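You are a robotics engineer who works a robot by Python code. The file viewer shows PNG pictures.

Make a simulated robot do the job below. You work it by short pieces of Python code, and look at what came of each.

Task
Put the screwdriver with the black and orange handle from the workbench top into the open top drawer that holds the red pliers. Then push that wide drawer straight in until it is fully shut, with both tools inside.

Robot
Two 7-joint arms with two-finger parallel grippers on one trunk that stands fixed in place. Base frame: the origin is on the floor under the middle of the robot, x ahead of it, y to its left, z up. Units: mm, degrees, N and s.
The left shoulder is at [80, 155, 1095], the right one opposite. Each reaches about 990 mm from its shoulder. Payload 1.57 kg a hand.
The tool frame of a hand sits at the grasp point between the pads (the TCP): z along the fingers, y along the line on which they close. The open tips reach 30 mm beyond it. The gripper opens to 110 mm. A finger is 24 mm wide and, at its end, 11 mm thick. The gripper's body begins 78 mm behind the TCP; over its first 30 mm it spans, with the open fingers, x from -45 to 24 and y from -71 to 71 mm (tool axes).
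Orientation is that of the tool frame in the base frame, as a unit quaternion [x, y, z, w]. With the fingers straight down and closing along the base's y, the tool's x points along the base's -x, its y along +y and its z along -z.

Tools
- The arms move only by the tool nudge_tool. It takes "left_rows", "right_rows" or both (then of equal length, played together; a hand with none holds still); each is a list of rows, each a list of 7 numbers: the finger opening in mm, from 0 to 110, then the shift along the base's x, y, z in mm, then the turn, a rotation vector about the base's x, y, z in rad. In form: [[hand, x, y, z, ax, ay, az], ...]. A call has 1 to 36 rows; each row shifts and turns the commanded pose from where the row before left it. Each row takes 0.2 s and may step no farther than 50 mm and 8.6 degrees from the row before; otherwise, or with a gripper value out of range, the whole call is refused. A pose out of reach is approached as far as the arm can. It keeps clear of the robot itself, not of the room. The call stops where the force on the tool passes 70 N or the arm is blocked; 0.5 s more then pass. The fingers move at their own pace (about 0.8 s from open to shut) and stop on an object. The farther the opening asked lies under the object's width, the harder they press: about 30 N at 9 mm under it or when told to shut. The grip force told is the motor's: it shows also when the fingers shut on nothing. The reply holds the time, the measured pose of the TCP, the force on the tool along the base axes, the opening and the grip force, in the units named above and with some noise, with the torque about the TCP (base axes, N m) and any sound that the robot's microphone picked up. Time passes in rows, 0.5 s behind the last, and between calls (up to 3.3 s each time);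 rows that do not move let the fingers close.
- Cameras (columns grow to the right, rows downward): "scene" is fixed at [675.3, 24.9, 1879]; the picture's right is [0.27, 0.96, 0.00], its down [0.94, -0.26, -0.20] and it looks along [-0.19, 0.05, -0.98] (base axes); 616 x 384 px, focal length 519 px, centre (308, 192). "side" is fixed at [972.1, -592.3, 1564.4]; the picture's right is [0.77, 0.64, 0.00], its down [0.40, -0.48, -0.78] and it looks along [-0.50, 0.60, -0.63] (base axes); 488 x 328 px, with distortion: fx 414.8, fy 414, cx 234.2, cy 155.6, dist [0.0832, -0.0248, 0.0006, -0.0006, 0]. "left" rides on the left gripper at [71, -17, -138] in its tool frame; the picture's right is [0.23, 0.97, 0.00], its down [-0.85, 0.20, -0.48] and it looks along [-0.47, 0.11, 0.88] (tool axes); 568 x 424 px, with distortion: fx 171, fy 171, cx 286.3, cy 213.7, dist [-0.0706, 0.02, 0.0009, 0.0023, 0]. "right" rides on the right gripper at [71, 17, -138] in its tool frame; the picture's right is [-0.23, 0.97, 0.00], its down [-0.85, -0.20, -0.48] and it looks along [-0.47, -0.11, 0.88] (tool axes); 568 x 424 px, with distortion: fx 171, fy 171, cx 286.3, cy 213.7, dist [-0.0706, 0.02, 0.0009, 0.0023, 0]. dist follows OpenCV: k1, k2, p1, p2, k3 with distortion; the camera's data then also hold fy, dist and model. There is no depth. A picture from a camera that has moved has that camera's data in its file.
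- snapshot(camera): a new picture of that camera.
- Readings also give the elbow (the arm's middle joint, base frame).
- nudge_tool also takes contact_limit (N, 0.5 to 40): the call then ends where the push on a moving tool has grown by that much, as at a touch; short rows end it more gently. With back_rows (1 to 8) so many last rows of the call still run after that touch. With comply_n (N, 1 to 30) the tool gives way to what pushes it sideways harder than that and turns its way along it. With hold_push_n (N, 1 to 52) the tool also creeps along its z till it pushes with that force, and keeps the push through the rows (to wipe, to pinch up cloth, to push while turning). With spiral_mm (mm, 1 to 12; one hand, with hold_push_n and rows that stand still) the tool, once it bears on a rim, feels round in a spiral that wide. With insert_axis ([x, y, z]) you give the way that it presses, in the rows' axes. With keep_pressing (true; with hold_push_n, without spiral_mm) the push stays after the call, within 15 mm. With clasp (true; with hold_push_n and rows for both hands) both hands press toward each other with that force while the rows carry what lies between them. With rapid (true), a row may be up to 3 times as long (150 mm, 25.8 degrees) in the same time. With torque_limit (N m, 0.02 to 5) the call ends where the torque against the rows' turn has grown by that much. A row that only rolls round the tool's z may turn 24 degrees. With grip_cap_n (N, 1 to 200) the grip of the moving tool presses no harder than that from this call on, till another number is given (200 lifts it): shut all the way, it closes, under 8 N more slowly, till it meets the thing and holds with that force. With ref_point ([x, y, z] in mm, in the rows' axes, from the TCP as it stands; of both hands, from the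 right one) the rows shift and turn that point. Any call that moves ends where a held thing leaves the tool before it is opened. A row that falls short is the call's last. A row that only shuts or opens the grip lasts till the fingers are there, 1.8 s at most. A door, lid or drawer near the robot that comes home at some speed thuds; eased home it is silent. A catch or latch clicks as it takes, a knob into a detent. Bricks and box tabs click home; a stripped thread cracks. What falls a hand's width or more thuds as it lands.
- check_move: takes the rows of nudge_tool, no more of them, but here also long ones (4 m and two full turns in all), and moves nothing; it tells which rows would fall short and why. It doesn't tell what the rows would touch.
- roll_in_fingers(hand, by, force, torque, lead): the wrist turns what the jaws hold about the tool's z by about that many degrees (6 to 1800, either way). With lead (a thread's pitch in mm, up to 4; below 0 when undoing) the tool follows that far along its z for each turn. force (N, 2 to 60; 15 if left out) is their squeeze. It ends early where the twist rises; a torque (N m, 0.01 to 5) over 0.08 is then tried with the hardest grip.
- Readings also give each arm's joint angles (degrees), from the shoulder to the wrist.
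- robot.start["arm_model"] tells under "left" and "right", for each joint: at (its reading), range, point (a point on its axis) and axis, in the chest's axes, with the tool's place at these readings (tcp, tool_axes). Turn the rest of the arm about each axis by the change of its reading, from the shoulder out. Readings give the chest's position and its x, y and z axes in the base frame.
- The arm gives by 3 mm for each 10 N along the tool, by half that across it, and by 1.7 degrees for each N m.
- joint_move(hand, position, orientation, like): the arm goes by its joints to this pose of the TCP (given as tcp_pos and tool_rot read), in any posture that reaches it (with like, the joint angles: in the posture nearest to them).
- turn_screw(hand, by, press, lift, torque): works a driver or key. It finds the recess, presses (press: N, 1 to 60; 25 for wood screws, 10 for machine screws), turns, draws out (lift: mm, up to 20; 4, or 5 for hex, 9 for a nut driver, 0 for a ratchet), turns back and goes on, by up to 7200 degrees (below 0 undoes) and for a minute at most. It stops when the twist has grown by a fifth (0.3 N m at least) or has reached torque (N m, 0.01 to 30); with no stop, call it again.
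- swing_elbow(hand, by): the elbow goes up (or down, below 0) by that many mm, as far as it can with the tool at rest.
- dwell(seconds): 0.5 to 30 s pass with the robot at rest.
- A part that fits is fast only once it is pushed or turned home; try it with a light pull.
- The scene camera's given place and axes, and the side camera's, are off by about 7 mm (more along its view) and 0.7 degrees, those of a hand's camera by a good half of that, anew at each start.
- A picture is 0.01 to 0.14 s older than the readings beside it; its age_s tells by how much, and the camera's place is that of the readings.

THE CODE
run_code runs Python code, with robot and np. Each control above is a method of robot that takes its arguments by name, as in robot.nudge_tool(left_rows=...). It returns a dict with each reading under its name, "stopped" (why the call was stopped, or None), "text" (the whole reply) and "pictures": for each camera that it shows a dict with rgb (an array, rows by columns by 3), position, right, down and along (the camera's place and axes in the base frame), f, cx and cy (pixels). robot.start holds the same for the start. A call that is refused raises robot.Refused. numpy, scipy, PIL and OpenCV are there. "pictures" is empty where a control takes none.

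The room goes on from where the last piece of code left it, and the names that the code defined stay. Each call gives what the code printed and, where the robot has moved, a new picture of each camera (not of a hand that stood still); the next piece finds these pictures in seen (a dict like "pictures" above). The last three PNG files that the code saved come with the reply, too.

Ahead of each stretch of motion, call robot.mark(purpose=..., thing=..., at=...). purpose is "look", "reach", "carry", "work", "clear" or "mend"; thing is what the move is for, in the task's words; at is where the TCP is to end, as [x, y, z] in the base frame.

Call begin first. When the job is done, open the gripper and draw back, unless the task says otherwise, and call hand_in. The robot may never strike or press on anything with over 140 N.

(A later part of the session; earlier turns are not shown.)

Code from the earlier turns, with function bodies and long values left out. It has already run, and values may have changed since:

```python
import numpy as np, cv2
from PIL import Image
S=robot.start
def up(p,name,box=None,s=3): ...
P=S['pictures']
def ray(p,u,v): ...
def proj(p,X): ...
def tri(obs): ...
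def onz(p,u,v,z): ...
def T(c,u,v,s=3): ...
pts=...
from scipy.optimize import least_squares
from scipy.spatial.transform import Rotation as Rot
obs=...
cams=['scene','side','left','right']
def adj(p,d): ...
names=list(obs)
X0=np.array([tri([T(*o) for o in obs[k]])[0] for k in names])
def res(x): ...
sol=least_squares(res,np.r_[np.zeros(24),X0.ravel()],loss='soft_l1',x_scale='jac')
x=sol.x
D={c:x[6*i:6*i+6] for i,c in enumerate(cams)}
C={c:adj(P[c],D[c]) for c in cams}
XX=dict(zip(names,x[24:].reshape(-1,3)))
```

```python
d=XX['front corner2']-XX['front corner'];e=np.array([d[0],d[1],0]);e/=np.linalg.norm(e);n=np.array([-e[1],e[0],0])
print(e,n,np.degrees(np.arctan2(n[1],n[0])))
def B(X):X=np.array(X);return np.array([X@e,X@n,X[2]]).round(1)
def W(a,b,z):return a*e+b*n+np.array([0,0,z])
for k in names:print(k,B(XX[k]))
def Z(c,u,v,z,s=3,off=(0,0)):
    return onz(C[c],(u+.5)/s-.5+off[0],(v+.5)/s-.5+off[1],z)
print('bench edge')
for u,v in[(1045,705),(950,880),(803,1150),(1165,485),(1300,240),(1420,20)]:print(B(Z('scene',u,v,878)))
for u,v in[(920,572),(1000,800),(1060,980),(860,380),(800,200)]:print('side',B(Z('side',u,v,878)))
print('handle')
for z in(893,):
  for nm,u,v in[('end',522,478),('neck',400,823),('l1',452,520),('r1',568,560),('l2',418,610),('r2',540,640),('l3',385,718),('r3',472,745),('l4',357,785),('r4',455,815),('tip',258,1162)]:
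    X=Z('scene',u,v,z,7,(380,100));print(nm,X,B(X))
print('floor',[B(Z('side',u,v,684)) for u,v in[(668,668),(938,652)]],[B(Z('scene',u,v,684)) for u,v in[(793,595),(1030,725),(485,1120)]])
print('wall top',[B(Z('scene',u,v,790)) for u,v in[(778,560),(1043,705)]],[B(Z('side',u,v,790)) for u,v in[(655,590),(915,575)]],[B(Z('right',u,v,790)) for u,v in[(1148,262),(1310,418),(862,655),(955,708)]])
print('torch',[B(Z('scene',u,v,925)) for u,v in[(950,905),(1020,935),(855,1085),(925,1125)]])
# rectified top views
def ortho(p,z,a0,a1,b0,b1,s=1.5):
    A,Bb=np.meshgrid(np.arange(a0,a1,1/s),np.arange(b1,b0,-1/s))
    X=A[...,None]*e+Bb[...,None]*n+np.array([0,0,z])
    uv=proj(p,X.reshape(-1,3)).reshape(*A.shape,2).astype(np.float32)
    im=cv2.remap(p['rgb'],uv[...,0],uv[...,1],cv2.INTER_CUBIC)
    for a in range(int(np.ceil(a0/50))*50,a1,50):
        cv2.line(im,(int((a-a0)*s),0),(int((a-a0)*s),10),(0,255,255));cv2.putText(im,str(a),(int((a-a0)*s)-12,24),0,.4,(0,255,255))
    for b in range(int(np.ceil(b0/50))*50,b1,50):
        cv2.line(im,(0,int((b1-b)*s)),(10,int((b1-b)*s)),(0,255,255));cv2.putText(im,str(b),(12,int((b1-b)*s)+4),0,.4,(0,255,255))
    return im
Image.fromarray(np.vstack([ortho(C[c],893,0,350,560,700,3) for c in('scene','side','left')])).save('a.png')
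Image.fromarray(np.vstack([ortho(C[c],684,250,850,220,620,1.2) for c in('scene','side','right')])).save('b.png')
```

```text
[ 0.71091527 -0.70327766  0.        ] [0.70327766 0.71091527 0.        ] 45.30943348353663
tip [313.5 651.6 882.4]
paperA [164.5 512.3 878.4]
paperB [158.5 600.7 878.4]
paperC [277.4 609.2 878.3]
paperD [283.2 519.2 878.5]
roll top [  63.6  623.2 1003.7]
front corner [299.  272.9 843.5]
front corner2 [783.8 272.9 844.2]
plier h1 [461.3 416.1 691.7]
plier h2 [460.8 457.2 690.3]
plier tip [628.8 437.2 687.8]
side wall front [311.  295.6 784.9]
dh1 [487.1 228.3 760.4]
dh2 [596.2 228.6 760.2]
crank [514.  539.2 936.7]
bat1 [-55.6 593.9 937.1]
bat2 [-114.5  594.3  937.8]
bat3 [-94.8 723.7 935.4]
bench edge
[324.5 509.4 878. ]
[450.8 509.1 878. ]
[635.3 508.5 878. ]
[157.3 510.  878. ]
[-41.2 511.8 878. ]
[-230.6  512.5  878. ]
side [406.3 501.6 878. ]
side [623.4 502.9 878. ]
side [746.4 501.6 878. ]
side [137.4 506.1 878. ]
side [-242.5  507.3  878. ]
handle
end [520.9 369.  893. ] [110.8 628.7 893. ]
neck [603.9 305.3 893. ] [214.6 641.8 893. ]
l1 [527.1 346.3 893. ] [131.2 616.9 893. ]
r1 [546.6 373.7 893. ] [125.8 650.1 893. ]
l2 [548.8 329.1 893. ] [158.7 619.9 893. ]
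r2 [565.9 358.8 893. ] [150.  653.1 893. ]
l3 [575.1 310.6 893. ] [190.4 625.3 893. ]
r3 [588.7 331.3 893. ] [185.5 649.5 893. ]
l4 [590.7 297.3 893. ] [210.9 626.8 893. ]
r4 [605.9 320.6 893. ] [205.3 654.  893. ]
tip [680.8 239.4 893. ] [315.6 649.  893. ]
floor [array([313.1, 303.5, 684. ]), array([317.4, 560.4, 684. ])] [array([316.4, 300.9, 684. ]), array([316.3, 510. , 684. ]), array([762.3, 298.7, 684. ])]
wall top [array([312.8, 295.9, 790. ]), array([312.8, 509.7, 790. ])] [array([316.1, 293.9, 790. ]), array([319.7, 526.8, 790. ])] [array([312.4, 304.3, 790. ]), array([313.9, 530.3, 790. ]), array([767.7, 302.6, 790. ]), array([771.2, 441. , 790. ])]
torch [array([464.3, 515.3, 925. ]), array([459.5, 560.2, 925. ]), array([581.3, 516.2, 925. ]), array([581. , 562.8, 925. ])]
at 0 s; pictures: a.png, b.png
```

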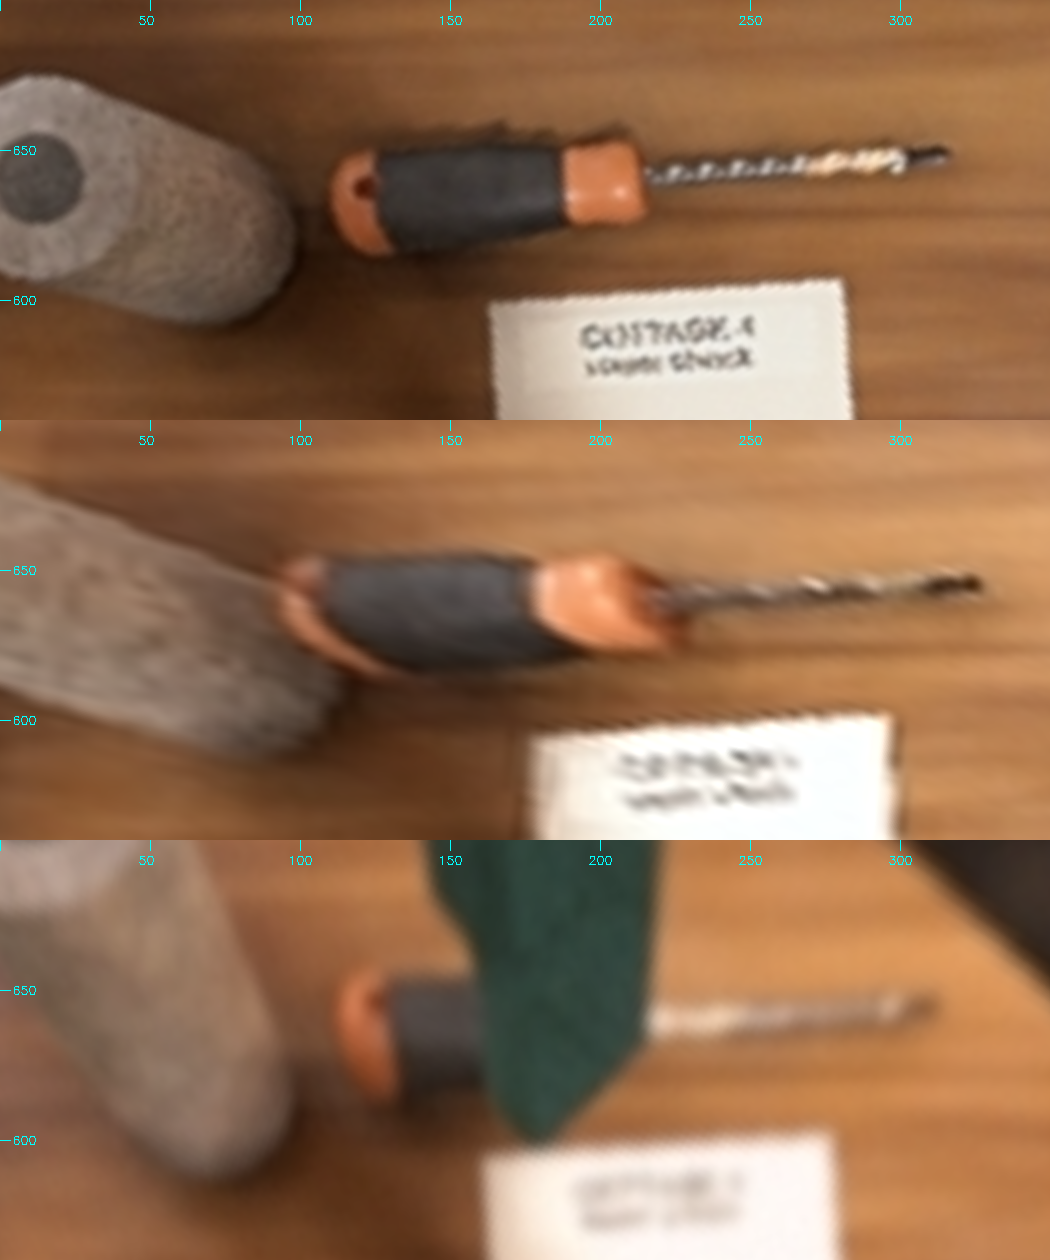

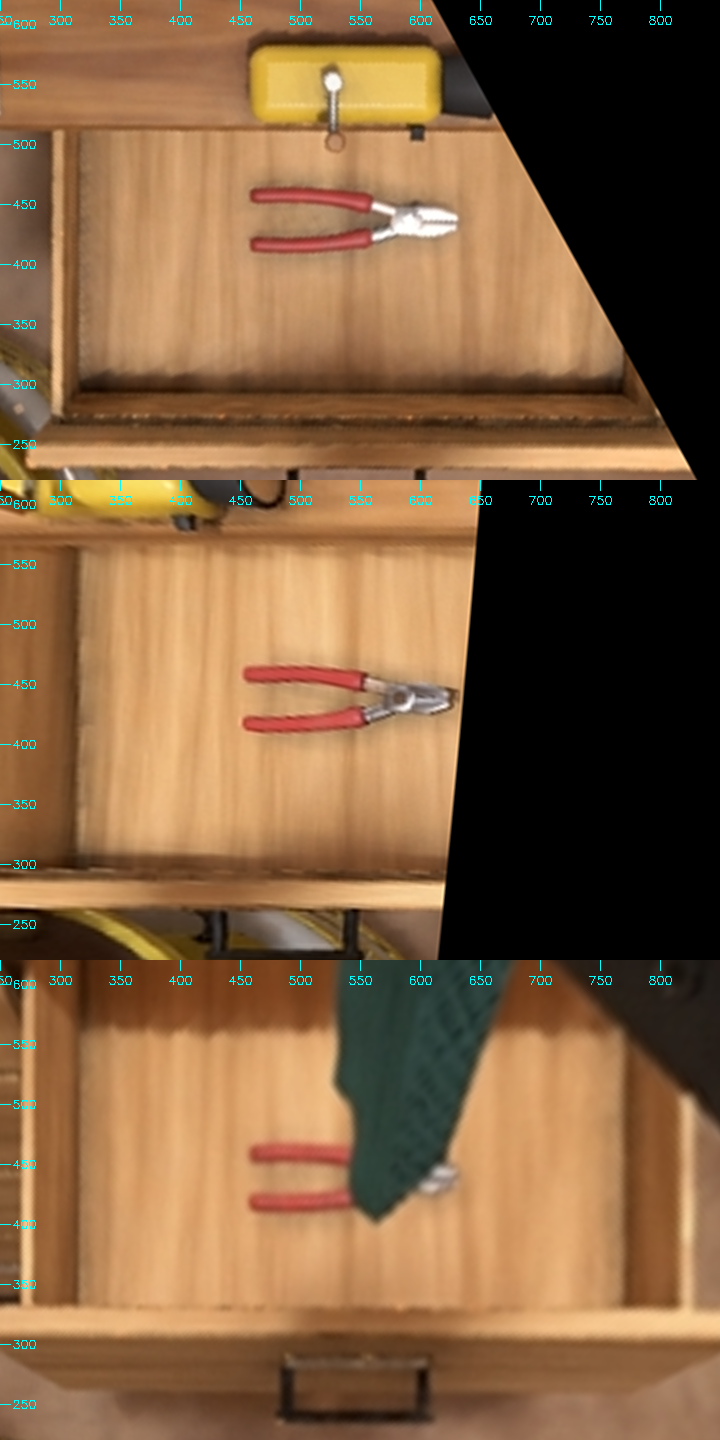

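```python
from scipy.spatial.transform import Slerp
from scipy.interpolate import CubicSpline, PchipInterpolator
Rdown=Rot.from_quat([0,1,0,0])
def Ryaw(deg):return Rot.from_euler('z',deg,degrees=True)*Rdown
yawE=np.degrees(np.arctan2(e[1],e[0]))
last=S
def pose(h):return np.array(last[h+'_tcp_pos'],float),Rot.from_quat(last[h+'_tool_rot'])
def longrows(p,R,wps):
    rows=[]
    for g,q,Q in wps:
        rows.append([g,*(q-p),*(Q*R.inv()).as_rotvec()]);p,R=q,Q
    return [[float(v) for v in r] for r in rows]
Rg=Ryaw(yawE+5.8);Rp=Ryaw(yawE)
print(robot.check_move(left_rows=longrows(*pose('left'),[(70,W(162,636,985),Rg),(70,W(162,636,911),Rg),(30,W(200,600,1010),Rg),(30,W(400,380,960),Rp),(30,W(400,380,716),Rp)]))['text'])
def Rpush(t):return Rot.from_rotvec(e*np.radians(t))*Ryaw(yawE+90)
print(Rpush(50).as_matrix().round(2))
Rq=Rpush(50);zq=Rq.as_matrix()[:,2]
print(robot.check_move(right_rows=longrows(*pose('right'),[(0,W(541,235,795)-30*zq,Rq),(0,W(541,400,795)-30*zq,Rq),(0,W(541,545,795)-30*zq,Rq)]))['text'])
# neighbour handle (shut drawer)
for o in([('side',812,386),('left',1117,340),('right',1645,-10)][:2],[('side',822,445),('left',1003,405),('right',1497,145),('scene',1074,586)]):
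    X,r=tri([(C[c],)+T(c,u,v)[1:] for c,u,v in o]);print(B(X),r)
def drawbox(im,p,pos,R,xr,yr,zr,s,col):
    cs=np.array([[x,y,z] for x in xr for y in yr for z in zr],float)
    uv=(proj(p,pos+R.apply(cs))+.5)*s
    for i in range(8):
        for j in range(i):
            if bin(i^j).count('1')==1:cv2.line(im,tuple(uv[i].astype(int)),tuple(uv[j].astype(int)),col,1)
for c,nm in(('side','a.png'),('scene','b.png')):
    im=cv2.resize(P[c]['rgb'],None,fx=3,fy=3,interpolation=cv2.INTER_CUBIC)
    for h in('left','right'):
        drawbox(im,C[c],*pose(h),(-45,24),(-71,71),(-78,-108),3,(255,0,0))
        drawbox(im,C[c],*pose(h),(-30,30),(-71,71),(-108,-145),3,(0,0,255))
        drawbox(im,C[c],*pose(h),(-12,12),(55,66),(30,0),3,(255,255,0))
        drawbox(im,C[c],*pose(h),(-12,12),(-55,-66),(30,0),3,(255,255,0))
        sg=1 if h=='right' else -1
        drawbox(im,C[c],*pose(h),(59,83),(17*sg-12,17*sg+12),(-138,-162),3,(0,255,0))
    Image.fromarray(im[:900,:1400]).save(nm)
```

```text
every row is in reach
[[-0.45 -0.71  0.54]
 [-0.46  0.7   0.54]
 [-0.77 -0.   -0.64]]
every row is in reach
[ -3.5 489.3 774.3] [1.1, 1.1]
[162.2 473.  817.2] [5.1, 48.8, 24.2, 71.3]
at 0 s; pictures: scene, side, a.png, b.png
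```

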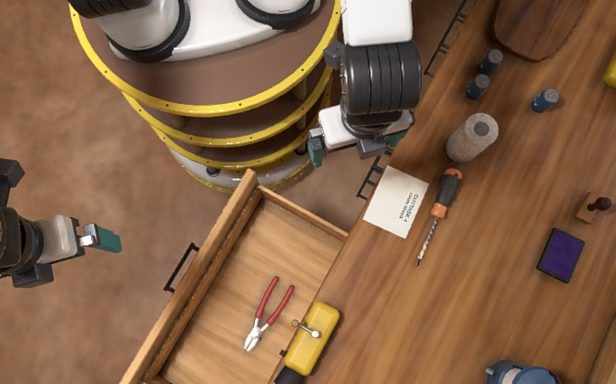

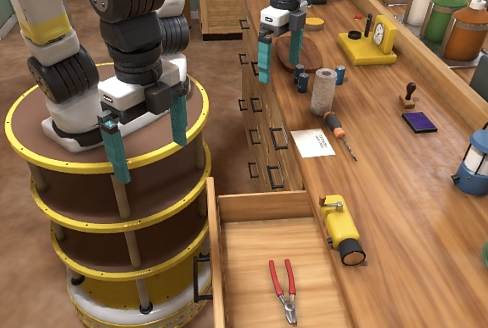

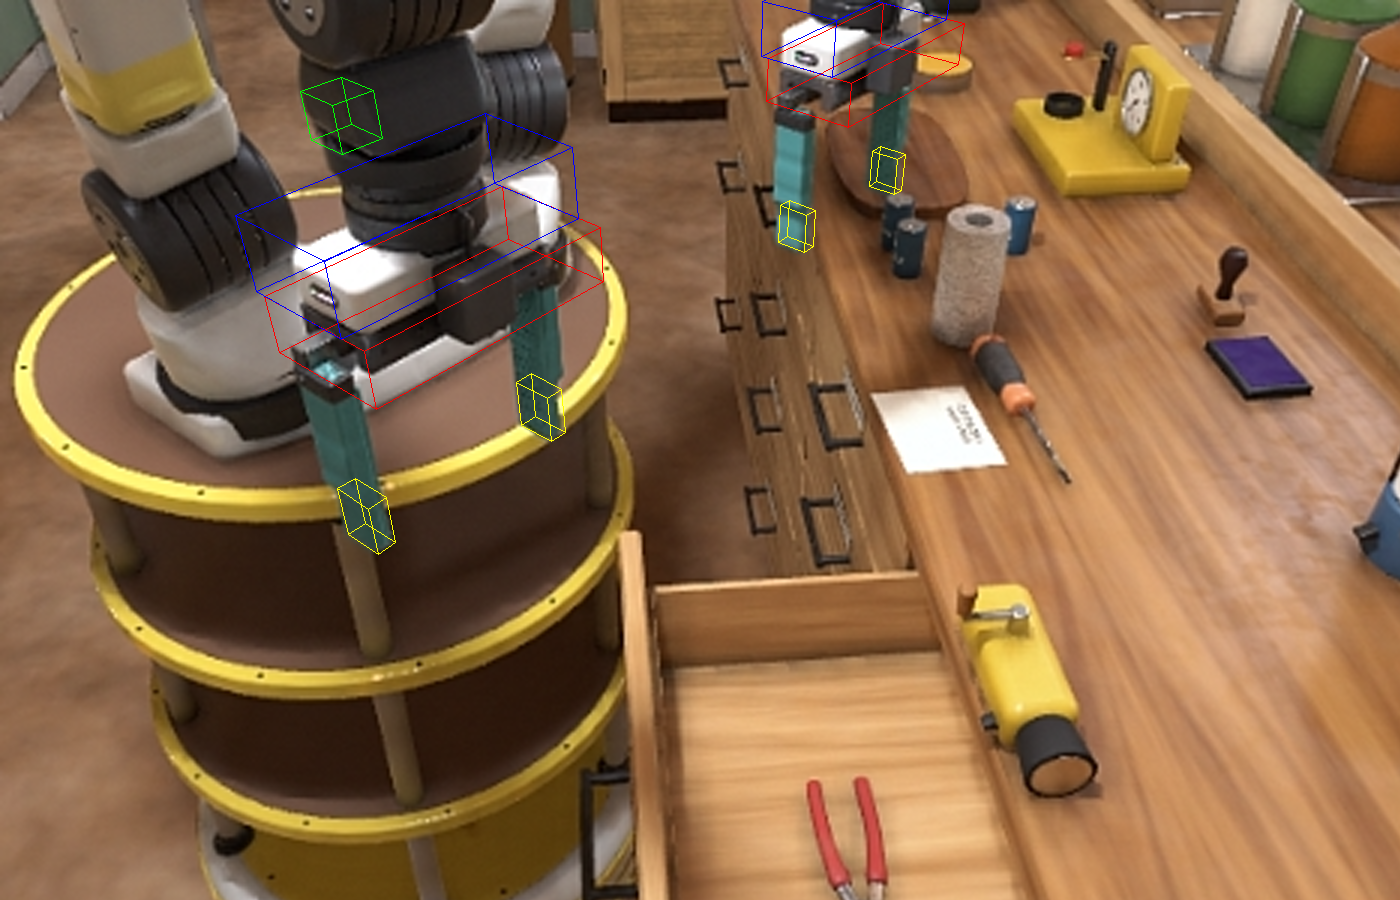

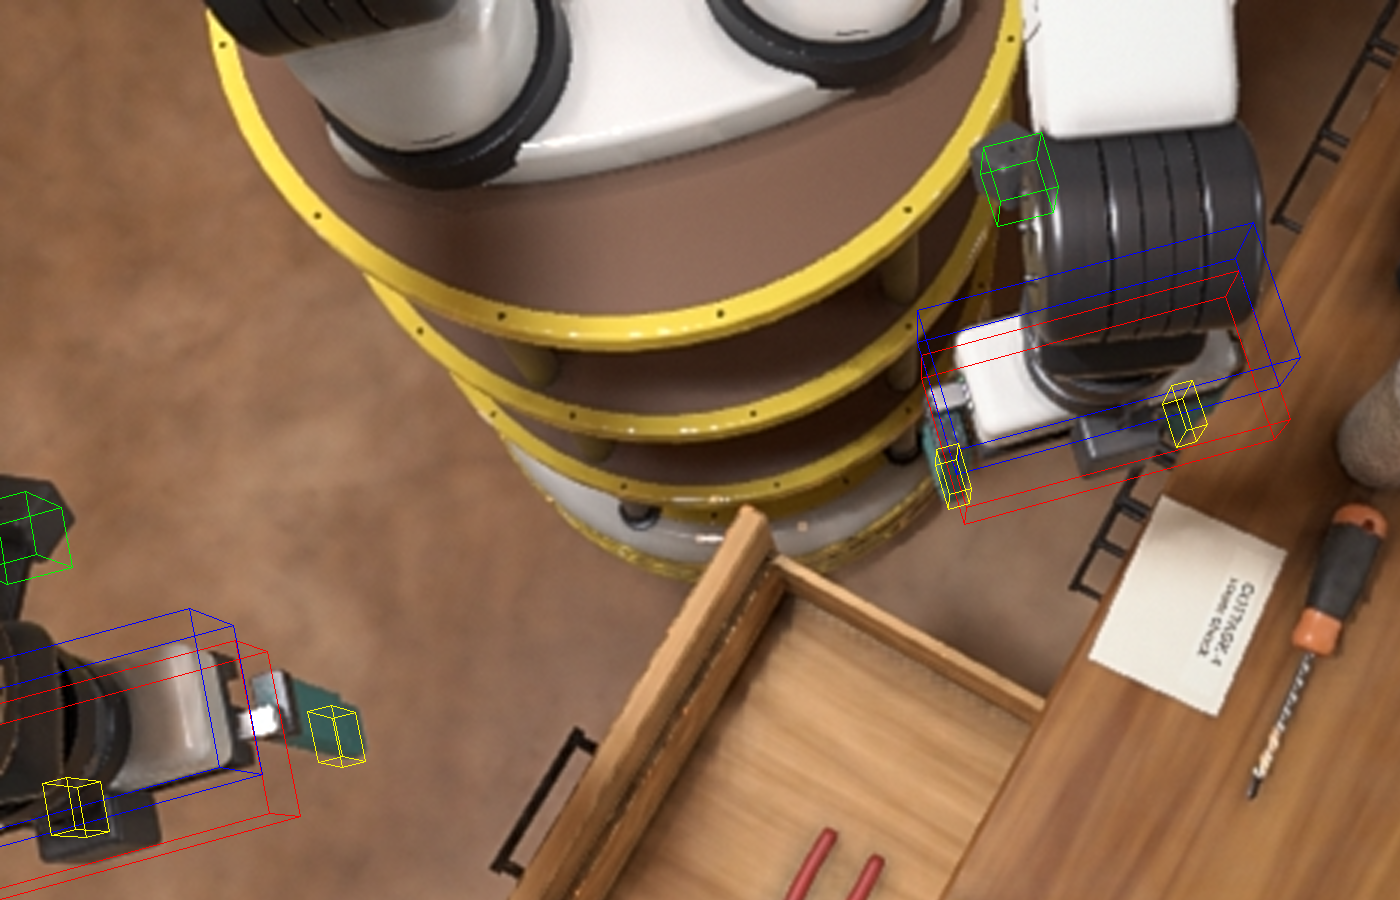

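```python
def path_rows(h,pts,R1,g0,g1,N,rot_span=(0,1),g_span=(0,1),start=None):
    """smooth B-spline through control points from the present pose; eased at both ends"""
    from scipy.interpolate import BSpline
    p0,R0=start if start else pose(h)
    cp=np.array([p0]+list(pts));k=min(3,len(cp)-1)
    t=np.r_[np.zeros(k),np.linspace(0,1,len(cp)-k+1),np.ones(k)]
    dense=BSpline(t,cp,k)(np.linspace(0,1,800))
    L=np.r_[0,np.cumsum(np.linalg.norm(np.diff(dense,axis=0),axis=1))]
    tt=(np.arange(N)+.5)/N;v=np.minimum(1,np.minimum(tt,1-tt)/.3);v=np.sin(v*np.pi/2)
    s=np.r_[0,np.cumsum(v)];s/=s[-1]
    Q=np.stack([np.interp(s*L[-1],L,dense[:,i]) for i in range(3)],1)
    rv=(R1*R0.inv()).as_rotvec()
    fr=np.clip((s-rot_span[0])/(rot_span[1]-rot_span[0]),0,1)
    fg=np.clip((s-g_span[0])/(g_span[1]-g_span[0]),0,1)
    rows=[[float(g0+(g1-g0)*fg[i+1]),*map(float,Q[i+1]-Q[i]),*map(float,rv*(fr[i+1]-fr[i]))] for i in range(N)]
    A=np.array(rows);print('max step',np.linalg.norm(A[:,1:4],axis=1).max().round(1),np.degrees(np.linalg.norm(A[:,4:],axis=1).max()).round(1))
    return rows,Q
def go(**k):
    global last
    last=robot.nudge_tool(**k);print(last['text']);return last
tg=W(162,636,965)
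rows,Q=path_rows('left',[W(175,625,1080),tg],Rg,70,70,11,rot_span=(0,.9))
robot.mark(purpose='reach',thing='screwdriver with the black and orange handle',at=W(162,636,911).tolist())
go(left_rows=rows);print(B(pose('left')[0]))
```

```text
max step 32.1 5.0
time_s: 3.2
left_tcp_pos: [562.0, 339.0, 964.0]
left_tool_rot: [0.333, 0.943, 0.002, -0.002]
left_force: [-1.0, 0.0, -0.4]
left_ft_torque: [0.01, 0.0, 0.0]
left_grip_width: 70.0
left_finger_force: 0.0
left_joint angles: [15.6, 26.9, -4.1, 102.4, -9.5, 47.9, -51.9]
left_elbow: [285.4, 265.2, 1415.4]
right_tcp_pos: [538.7, -276.4, 1168.4]
right_tool_rot: [0.001, 1.0, 0.0, 0.0]
right_force: [-0.2, 0.3, -1.1]
right_ft_torque: [0.0, -0.02, 0.0]
right_grip_width: 110.1
right_finger_force: 0.1
right_joint angles: [7.6, 11.1, -1.4, 92.3, -9.1, 75.2, -6.7]
right_elbow: [191.5, -230.3, 1467.3]
left joints allow a turn about the tool's z of: [160.0, -280.0]
chest position: [83.9, 0.0, 1095.7]
chest axes: [[1.0, 0.0, -0.0031], [0.0, 1.0, -0.0002], [0.0031, 0.0002, 1.0]]
[161.1 636.2 964. ]
at 3 s; pictures: scene, left, side
```

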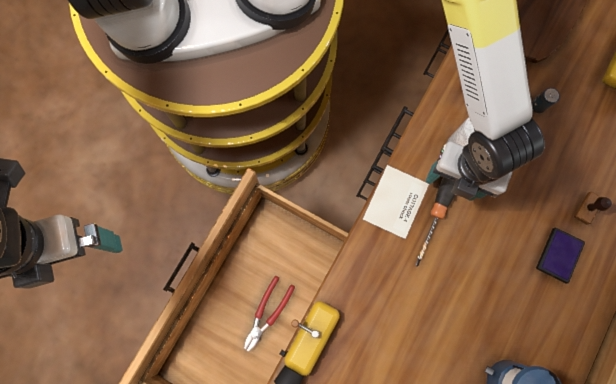

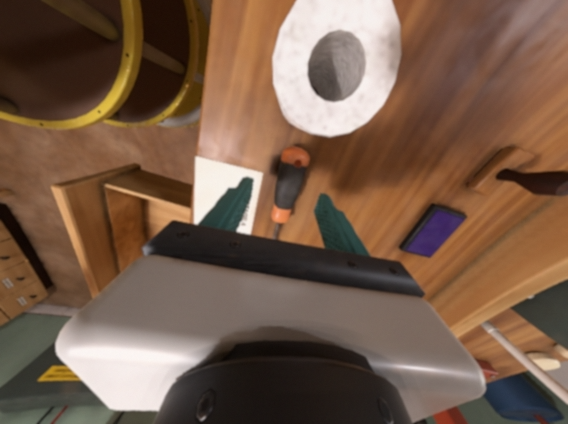

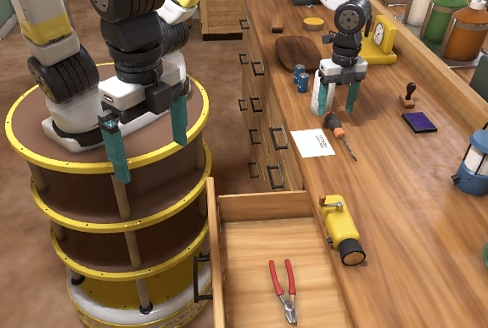

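```python
def handcam(h,p):
    # carry the start correction along in the tool frame
    R0=Rot.from_quat(S[h+'_tool_rot']);R1=pose(h)[1];M=R1*R0.inv()
    return adj(p,np.r_[M.apply(D[h][:3]),M.apply(D[h][3:])])
L1=handcam('left',seen['left'])
im=cv2.resize(L1['rgb'],None,fx=5,fy=5,interpolation=cv2.INTER_CUBIC)
for k in('paperA','paperB','roll top','front corner','side wall front'):
    uv=(proj(L1,XX[k])[0]+.5)*5;cv2.circle(im,tuple(uv.astype(int)),4,(255,0,0),-1)
for X in(W(162,636,894),W(111,631,896),W(214,641,890)):
    uv=(proj(L1,X)[0]+.5)*5;cv2.circle(im,tuple(uv.astype(int)),4,(0,255,0),-1)
drawbox(im,L1,*pose('left'),(-12,12),(35,46),(30,0),5,(255,255,0))
drawbox(im,L1,*pose('left'),(-12,12),(-35,-46),(30,0),5,(255,255,0))
Image.fromarray(im[200:1400,200:2000]).save('a.png')
Image.fromarray(ortho(L1,893,60,300,560,700,5)).save('b.png')
up(seen['side'],'c.png',box=(280,0,400,180),s=7)
```

```text
at 3 s; pictures: a.png, b.png, c.png
```

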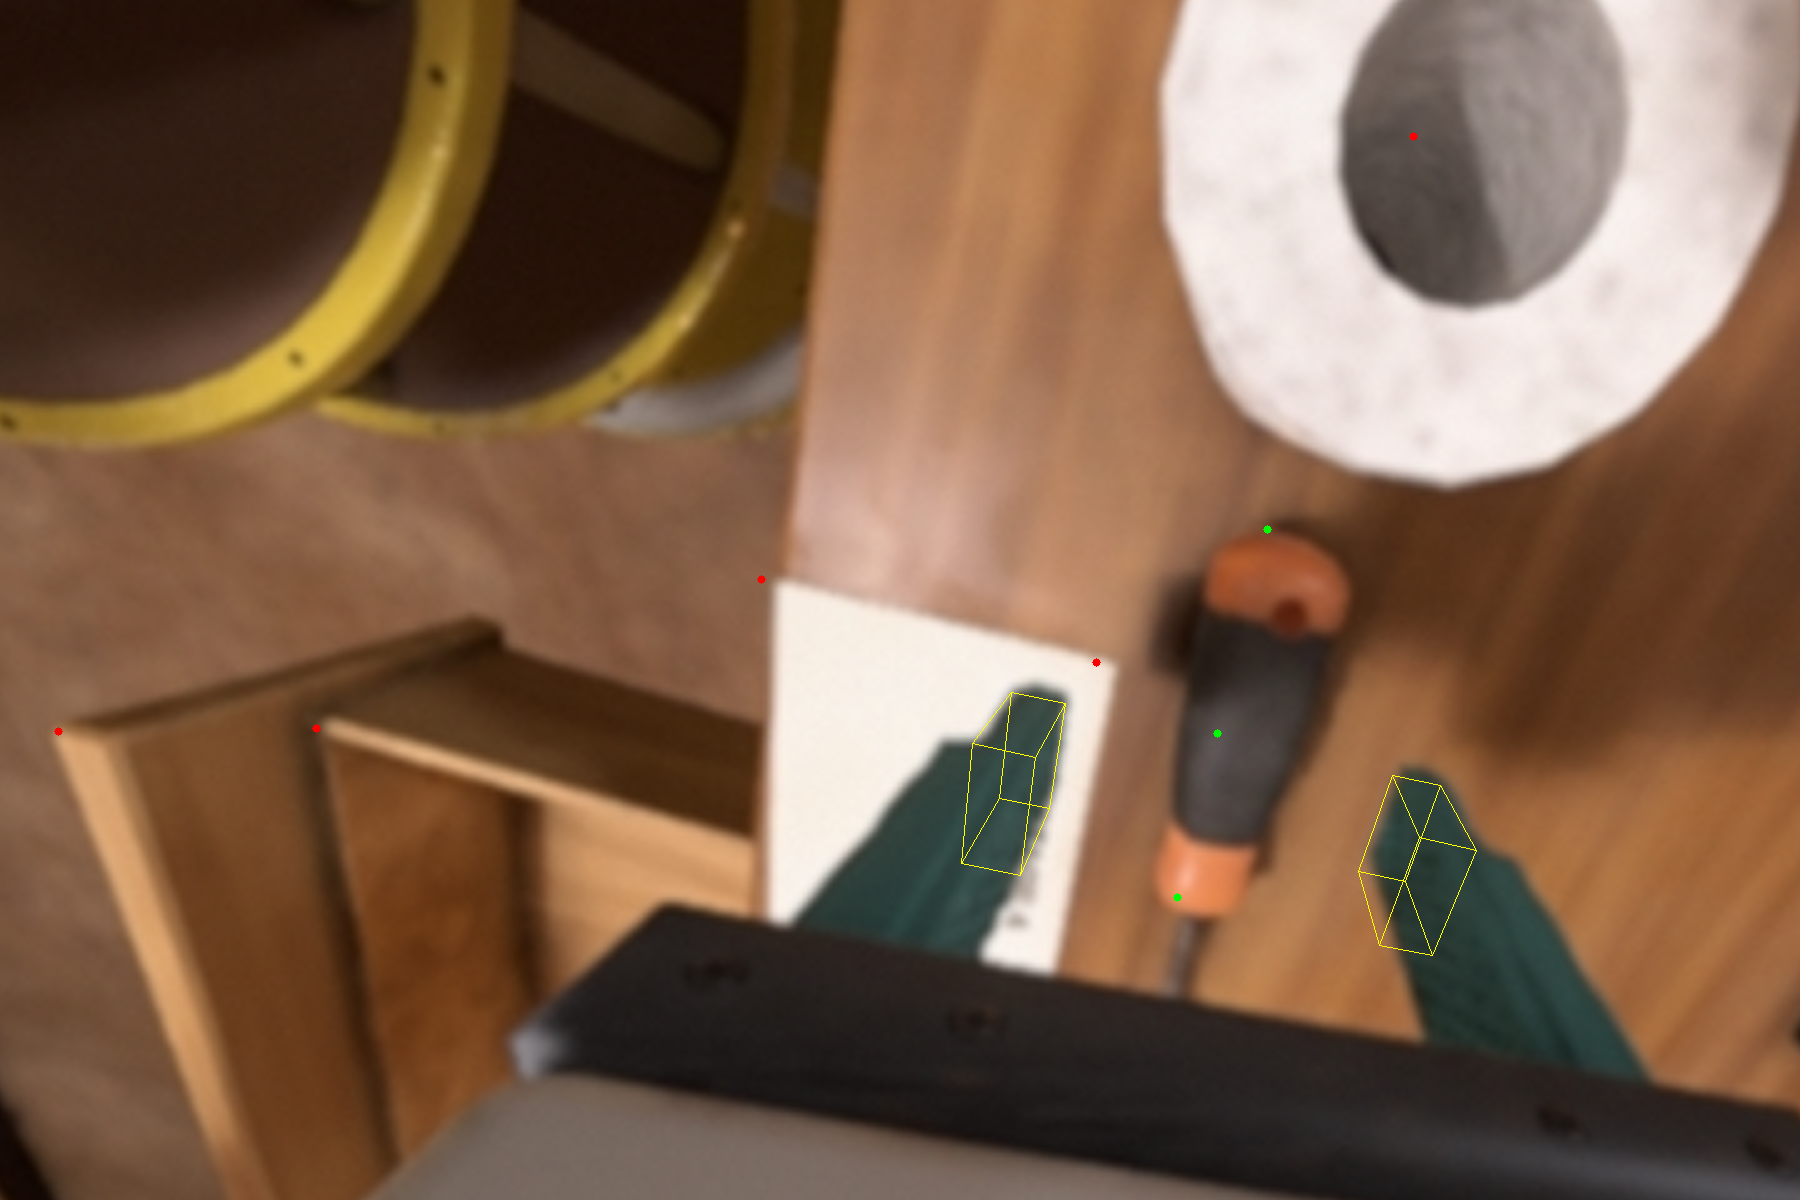

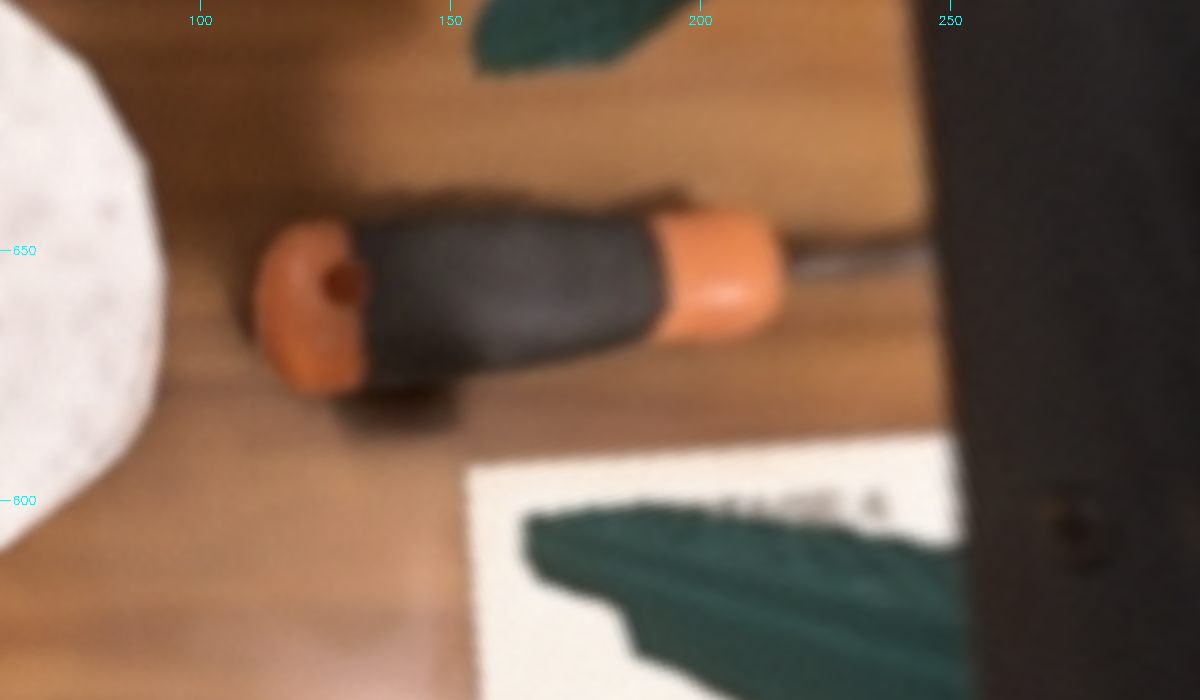

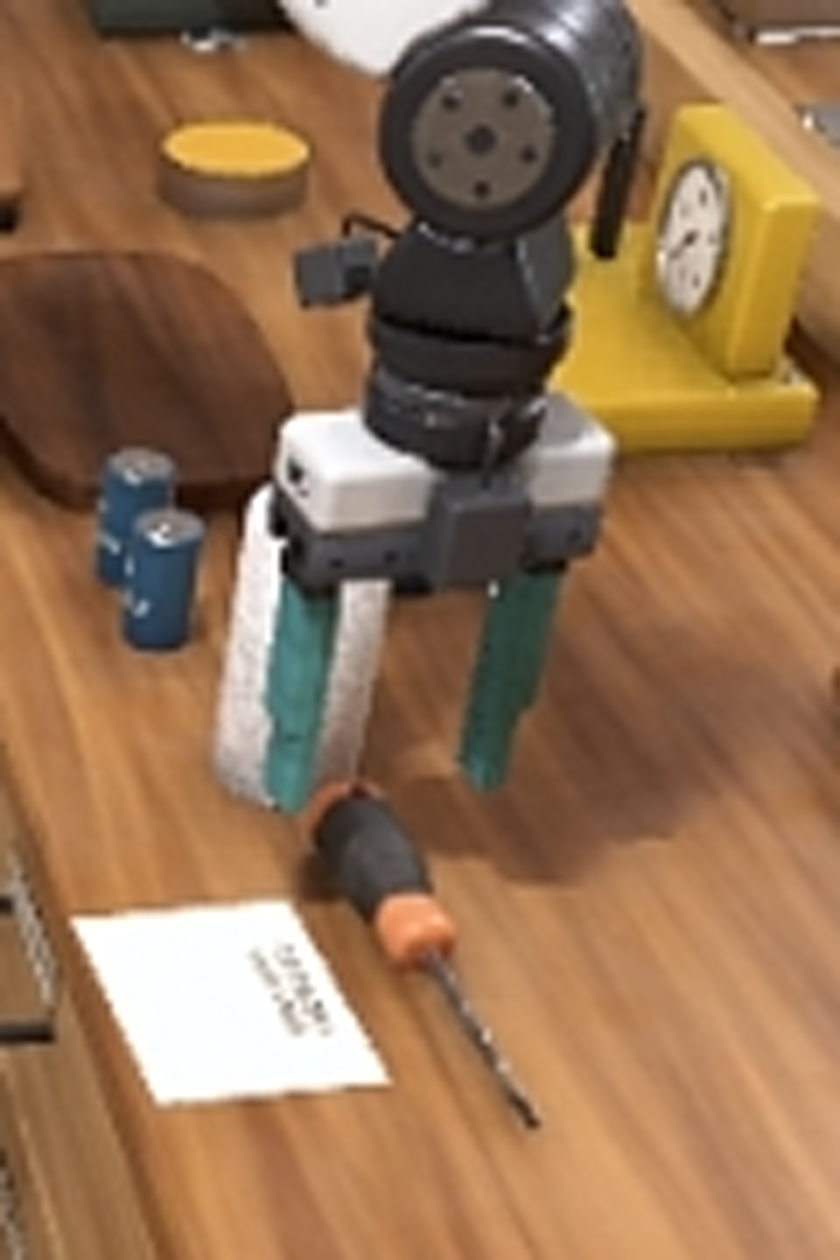

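```python
PL1=seen['left'];poseL1=pose('left');side1=seen['side']
def U5(u,v):return ((u+200+.5)/5-.5,(v+200+.5)/5-.5)
extra={'paperA':U5(776,579),'paperB':U5(1116,665),'roll top':U5(1484,150),'front corner':U5(72,735)}
M1=poseL1[1]*Rot.from_quat(S['left_tool_rot']).inv()
def res2(x):
    r=list(res(x));X=x[24:].reshape(-1,3);d=x[12:18]
    c=adj(PL1,np.r_[M1.apply(d[:3]),M1.apply(d[3:])])
    for k,uv in extra.items():r+=list((proj(c,X[names.index(k)])[0]-uv)/(3 if k=='roll top' else .7))
    # finger tips in the hand picture
    for loc,uv in(([10,-40,30],U5(1043,687)),([10,40,30],U5(1418,768))):
        r.append((proj(c,poseL1[0]+poseL1[1].apply(loc))[0][0]-uv[0])/1.)
    # finger tips in the side picture
    cs=adj(P['side'],x[6:12])
    for loc,uv in(([0,-40,28],(288,797)),([0,40,28],(482,777))):
        r+=list((proj(cs,poseL1[0]+poseL1[1].apply(loc))[0]-np.array([(uv[0]+.5)/7-.5+280,(uv[1]+.5)/7-.5]))/1.)
    return np.array(r)
sol=least_squares(res2,x,loss='soft_l1',x_scale='jac');x=sol.x;print(sol.cost,res2(x)[-14:].round(1))
D={c:x[6*i:6*i+6] for i,c in enumerate(cams)}
for c in cams:print(c,D[c][:3].round(1),np.degrees(D[c][3:]).round(2))
C={c:adj(P[c],D[c]) for c in cams}
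XX=dict(zip(names,x[24:].reshape(-1,3)))
for k in names:print(k,B(XX[k]))
L1=handcam('left',PL1)
for nm,u,v in[('l',1187,730),('r',1312,745),('l2',1207,580),('r2',1350,600),('neck',1190,915)]:print(nm,B(onz(L1,*U5(u,v),894)))
for nm,u,v in[('l2',418,610),('r2',540,640),('neck',400,823)]:print('scene',nm,B(Z('scene',u,v,894,7,(380,100))))
```

```text
28.689343070129382 [ 0.   0.3 -0.5 -0.3 -1.1 -0.2 -0.3 -0.4  0.4 -0.2 -0.1 -0.6 -0.4 -1. ]
scene [ 3.1 -3.3 -1.5] [ 0.33 -0.63 -0.36]
side [ 2.1 -2.6  1.4] [ 0.   -0.02 -0.04]
left [ 3.1 -0.1 -0. ] [ 0.43 -0.14 -0.16]
right [ 0.1 -0.1  2.5] [ 0.05 -0.17  0.13]
tip [316.1 655.5 883.6]
paperA [166.5 516.1 879. ]
paperB [160.7 605.4 879.1]
paperC [279.9 613.1 879. ]
paperD [285.5 522.8 879.2]
roll top [  65.   628.1 1003.6]
front corner [300.9 276.4 843.6]
front corner2 [786.  275.  844.3]
plier h1 [463.6 419.8 692.1]
plier h2 [463.2 461.  690.8]
plier tip [631.4 440.6 688.5]
side wall front [312.8 299.2 785.1]
dh1 [488.9 231.5 760.3]
dh2 [598.1 231.5 760.1]
crank [516.6 542.3 937.7]
bat1 [-54.3 598.5 937.3]
bat2 [-113.4  599.1  938.1]
bat3 [-93.  728.6 936.8]
l [167.2 628.3 894. ]
r [160.8 660.4 894. ]
l2 [129.8 621.6 894. ]
r2 [123.3 655.6 894. ]
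neck [220.2 645.8 894. ]
scene l2 [160.8 624.2 894. ]
scene r2 [152.2 657.5 894. ]
scene neck [216.9 646.  894. ]
at 3 s; pictures: none, as the robot has not moved
```

```python
tg=W(162,642.5,912.5)
rows,Q=path_rows('left',[W(162,642.5,945),tg],Rg,70,60,5)
rows+= [[60,0,0,0,0,0,0],[20,0,0,0,0,0,0],[20,0,0,0,0,0,0],[20,0,0,0,0,0,0]]
robot.mark(purpose='reach',thing='screwdriver with the black and orange handle',at=tg.tolist())
go(left_rows=rows);print(B(pose('left')[0]))
up(last['pictures']['side'] if 'side' in last['pictures'] else robot.snapshot(camera='side')['pictures']['side'],'c.png',box=(280,0,400,180),s=6)
```

```text
max step 13.0 0.1
time_s: 5.9
left_tcp_pos: [566.4, 342.8, 914.3]
left_tool_rot: [0.333, 0.943, -0.002, 0.0]
left_force: [-0.5, 1.6, -0.2]
left_mean force: [0.14, 0.16, -0.03]
left_ft_torque: [0.04, 0.05, 0.0]
left_grip_width: 32.6
left_finger_force: 29.7
left_joint angles: [17.0, 32.1, -4.0, 103.1, -9.4, 42.0, -52.5]
left_elbow: [308.1, 272.7, 1390.0]
right_tcp_pos: [538.6, -276.4, 1168.4]
right_tool_rot: [0.001, 1.0, 0.0, 0.0]
right_force: [-0.3, 0.1, -0.9]
right_mean force: [0.25, -0.2, 0.05]
right_ft_torque: [0.0, -0.03, -0.01]
right_grip_width: 110.1
right_finger_force: 0.1
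right_joint angles: [7.6, 11.1, -1.4, 92.3, -9.1, 75.2, -6.7]
right_elbow: [191.5, -230.3, 1467.3]
left joints allow a turn about the tool's z of: [160.0, -280.0]
chest position: [84.0, 0.0, 1095.7]
chest axes: [[1.0, 0.0, -0.0032], [0.0, 1.0, -0.0002], [0.0032, 0.0002, 1.0]]
[161.6 642.  914.3]
at 6 s; pictures: scene, left, side, c.png
```

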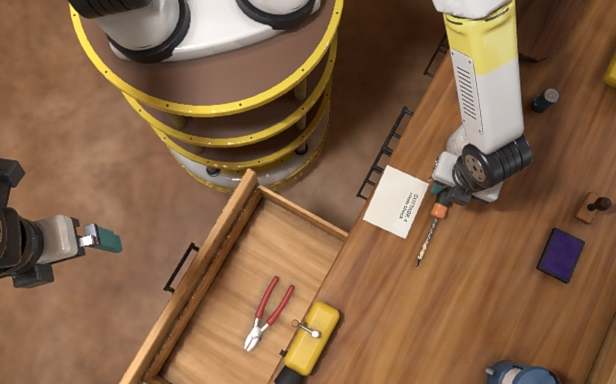

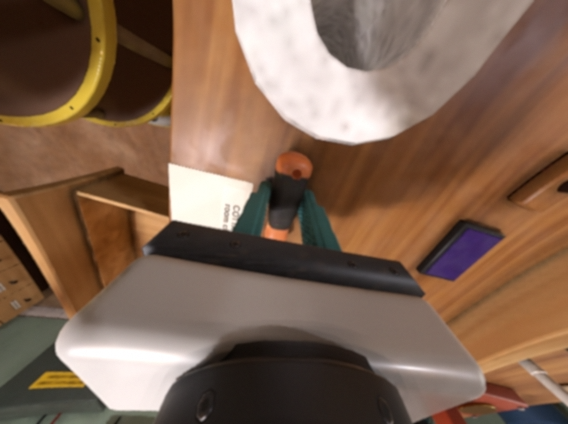

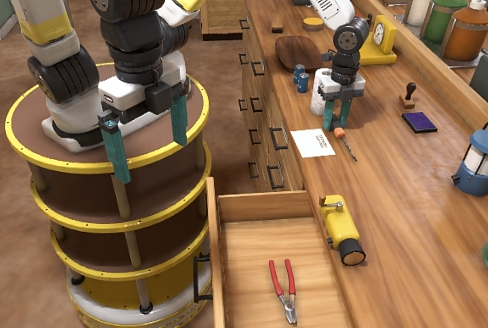

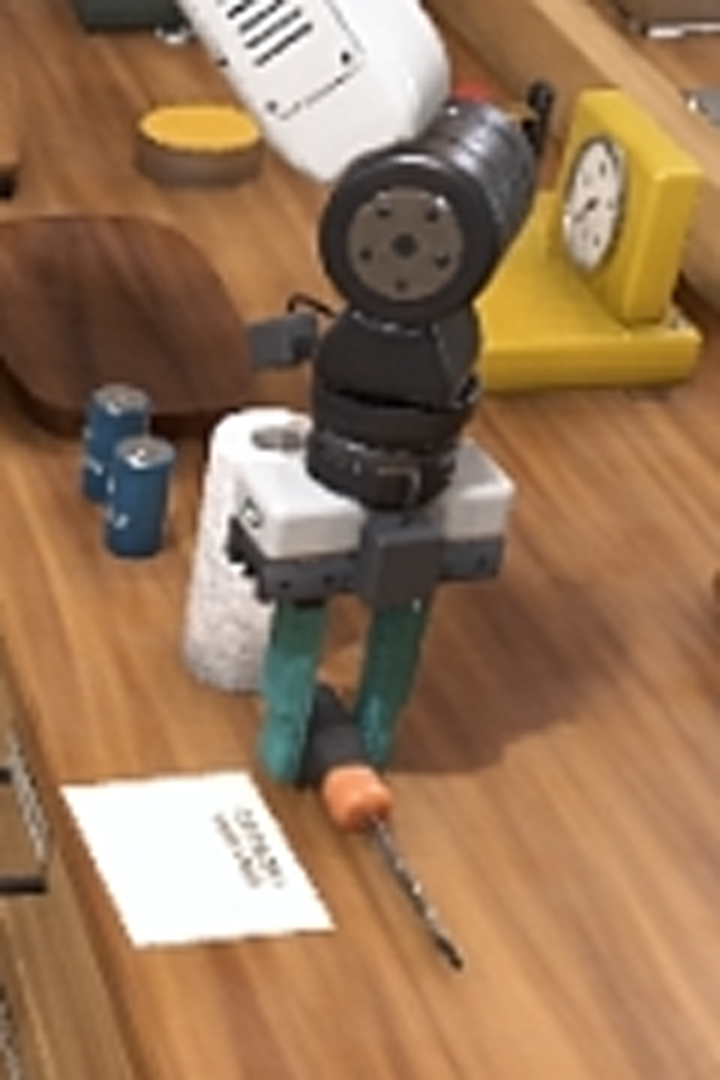

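```python
gripz=pose('left')[0][2]-879
tg=W(408,380,790)
rows,Q=path_rows('left',[W(166,642,985),W(215,520,1010),W(330,385,985),W(408,380,910),tg],Rp,20,20,20,rot_span=(.15,.7))
print(np.array([B(q) for q in Q]))
robot.mark(purpose='carry',thing='screwdriver with the black and orange handle',at=W(408,380,720).tolist())
go(left_rows=rows);print(B(pose('left')[0]))
```

```text
max step 35.3 0.7
[[161.6 642.  914.3]
 [161.9 641.9 918.9]
 [163.3 640.6 932.3]
 [167.1 634.2 952.4]
 [175.3 618.  973.5]
 [187.8 592.1 988.6]
 [203.2 561.7 996.5]
 [220.2 530.9 999.5]
 [239.  501.  999.7]
 [259.8 472.5 997.3]
 [282.6 446.1 991.8]
 [307.4 422.8 982.4]
 [333.8 404.2 968.3]
 [360.  391.7 948.3]
 [381.2 384.8 921. ]
 [395.2 381.8 889.1]
 [402.8 380.6 857.4]
 [406.4 380.1 829.6]
 [407.7 380.  808.1]
 [408.  380.  794.6]
 [408.  380.  790. ]]
time_s: 10.2
left_tcp_pos: [558.6, -16.9, 790.6]
left_tool_rot: [0.378, 0.926, 0.001, 0.004]
left_force: [0.6, -0.1, -0.4]
left_ft_torque: [0.02, -0.01, -0.02]
left_grip_width: 32.6
left_finger_force: 29.6
left_joint angles: [-19.3, 50.8, -0.6, 106.3, -18.8, 26.6, -8.5]
left_elbow: [393.4, 85.4, 1326.9]
right_tcp_pos: [539.2, -276.8, 1169.1]
right_tool_rot: [0.001, 1.0, 0.0, 0.0]
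right_force: [-0.6, -0.7, 0.1]
right_ft_torque: [0.0, 0.0, -0.02]
right_grip_width: 110.1
right_finger_force: 0.1
right_joint angles: [7.6, 11.1, -1.4, 92.4, -9.1, 75.2, -6.7]
right_elbow: [191.5, -230.3, 1467.3]
left joints allow a turn about the tool's z of: [200.0, -250.0]
chest position: [83.5, -2.0, 1093.9]
chest axes: [[1.0, 0.0, -0.0034], [0.0, 1.0, 0.0008], [0.0034, -0.0008, 1.0]]
[409.  380.8 790.6]
at 10 s; pictures: scene, left, side
```

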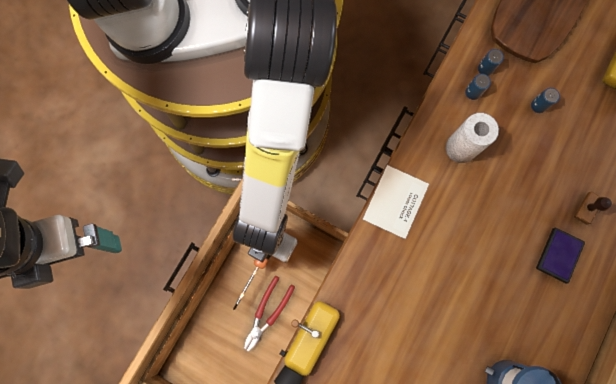

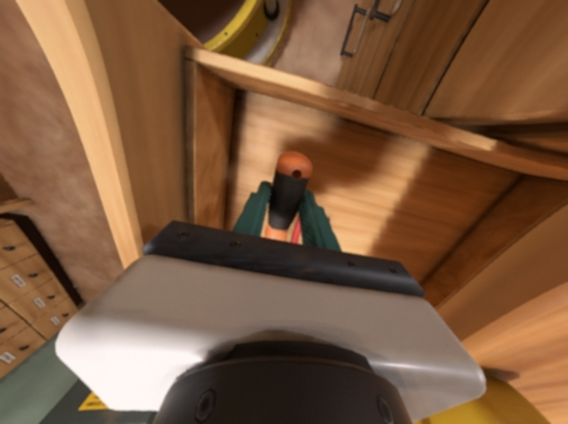

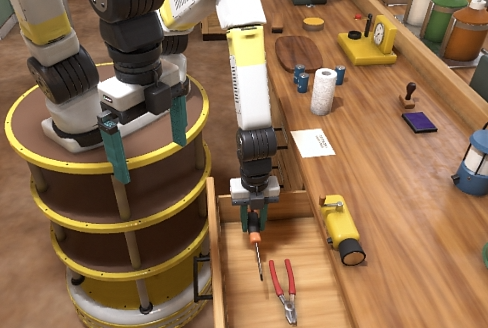

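```python
L2=handcam('left',seen['left'])
Cs=adj(seen['scene'],D['scene']);Cd=adj(seen['side'],D['side'])
up(L2,'a.png',box=(150,0,568,300),s=4)
up(Cd,'b.png',box=(190,120,360,328),s=6)
up(Cs,'c.png',box=(160,160,360,384),s=6)
X,r=tri([(L2,246,91),(C['side'],222.5,222.5),(C['scene'],264,198),(C['left'],231,124.5)]);print(B(X),r)
X,r=tri([(Cd,261.5,280),(Cs,234.5,308.5)]);print('tip',B(X),r)
```

```text
[329.1 310.7 708. ] [10.2, 7.0, 8.1, 13.1]
tip [562.4 378.9 758.6] [0.6, 0.6]
at 10 s; pictures: a.png, b.png, c.png
```

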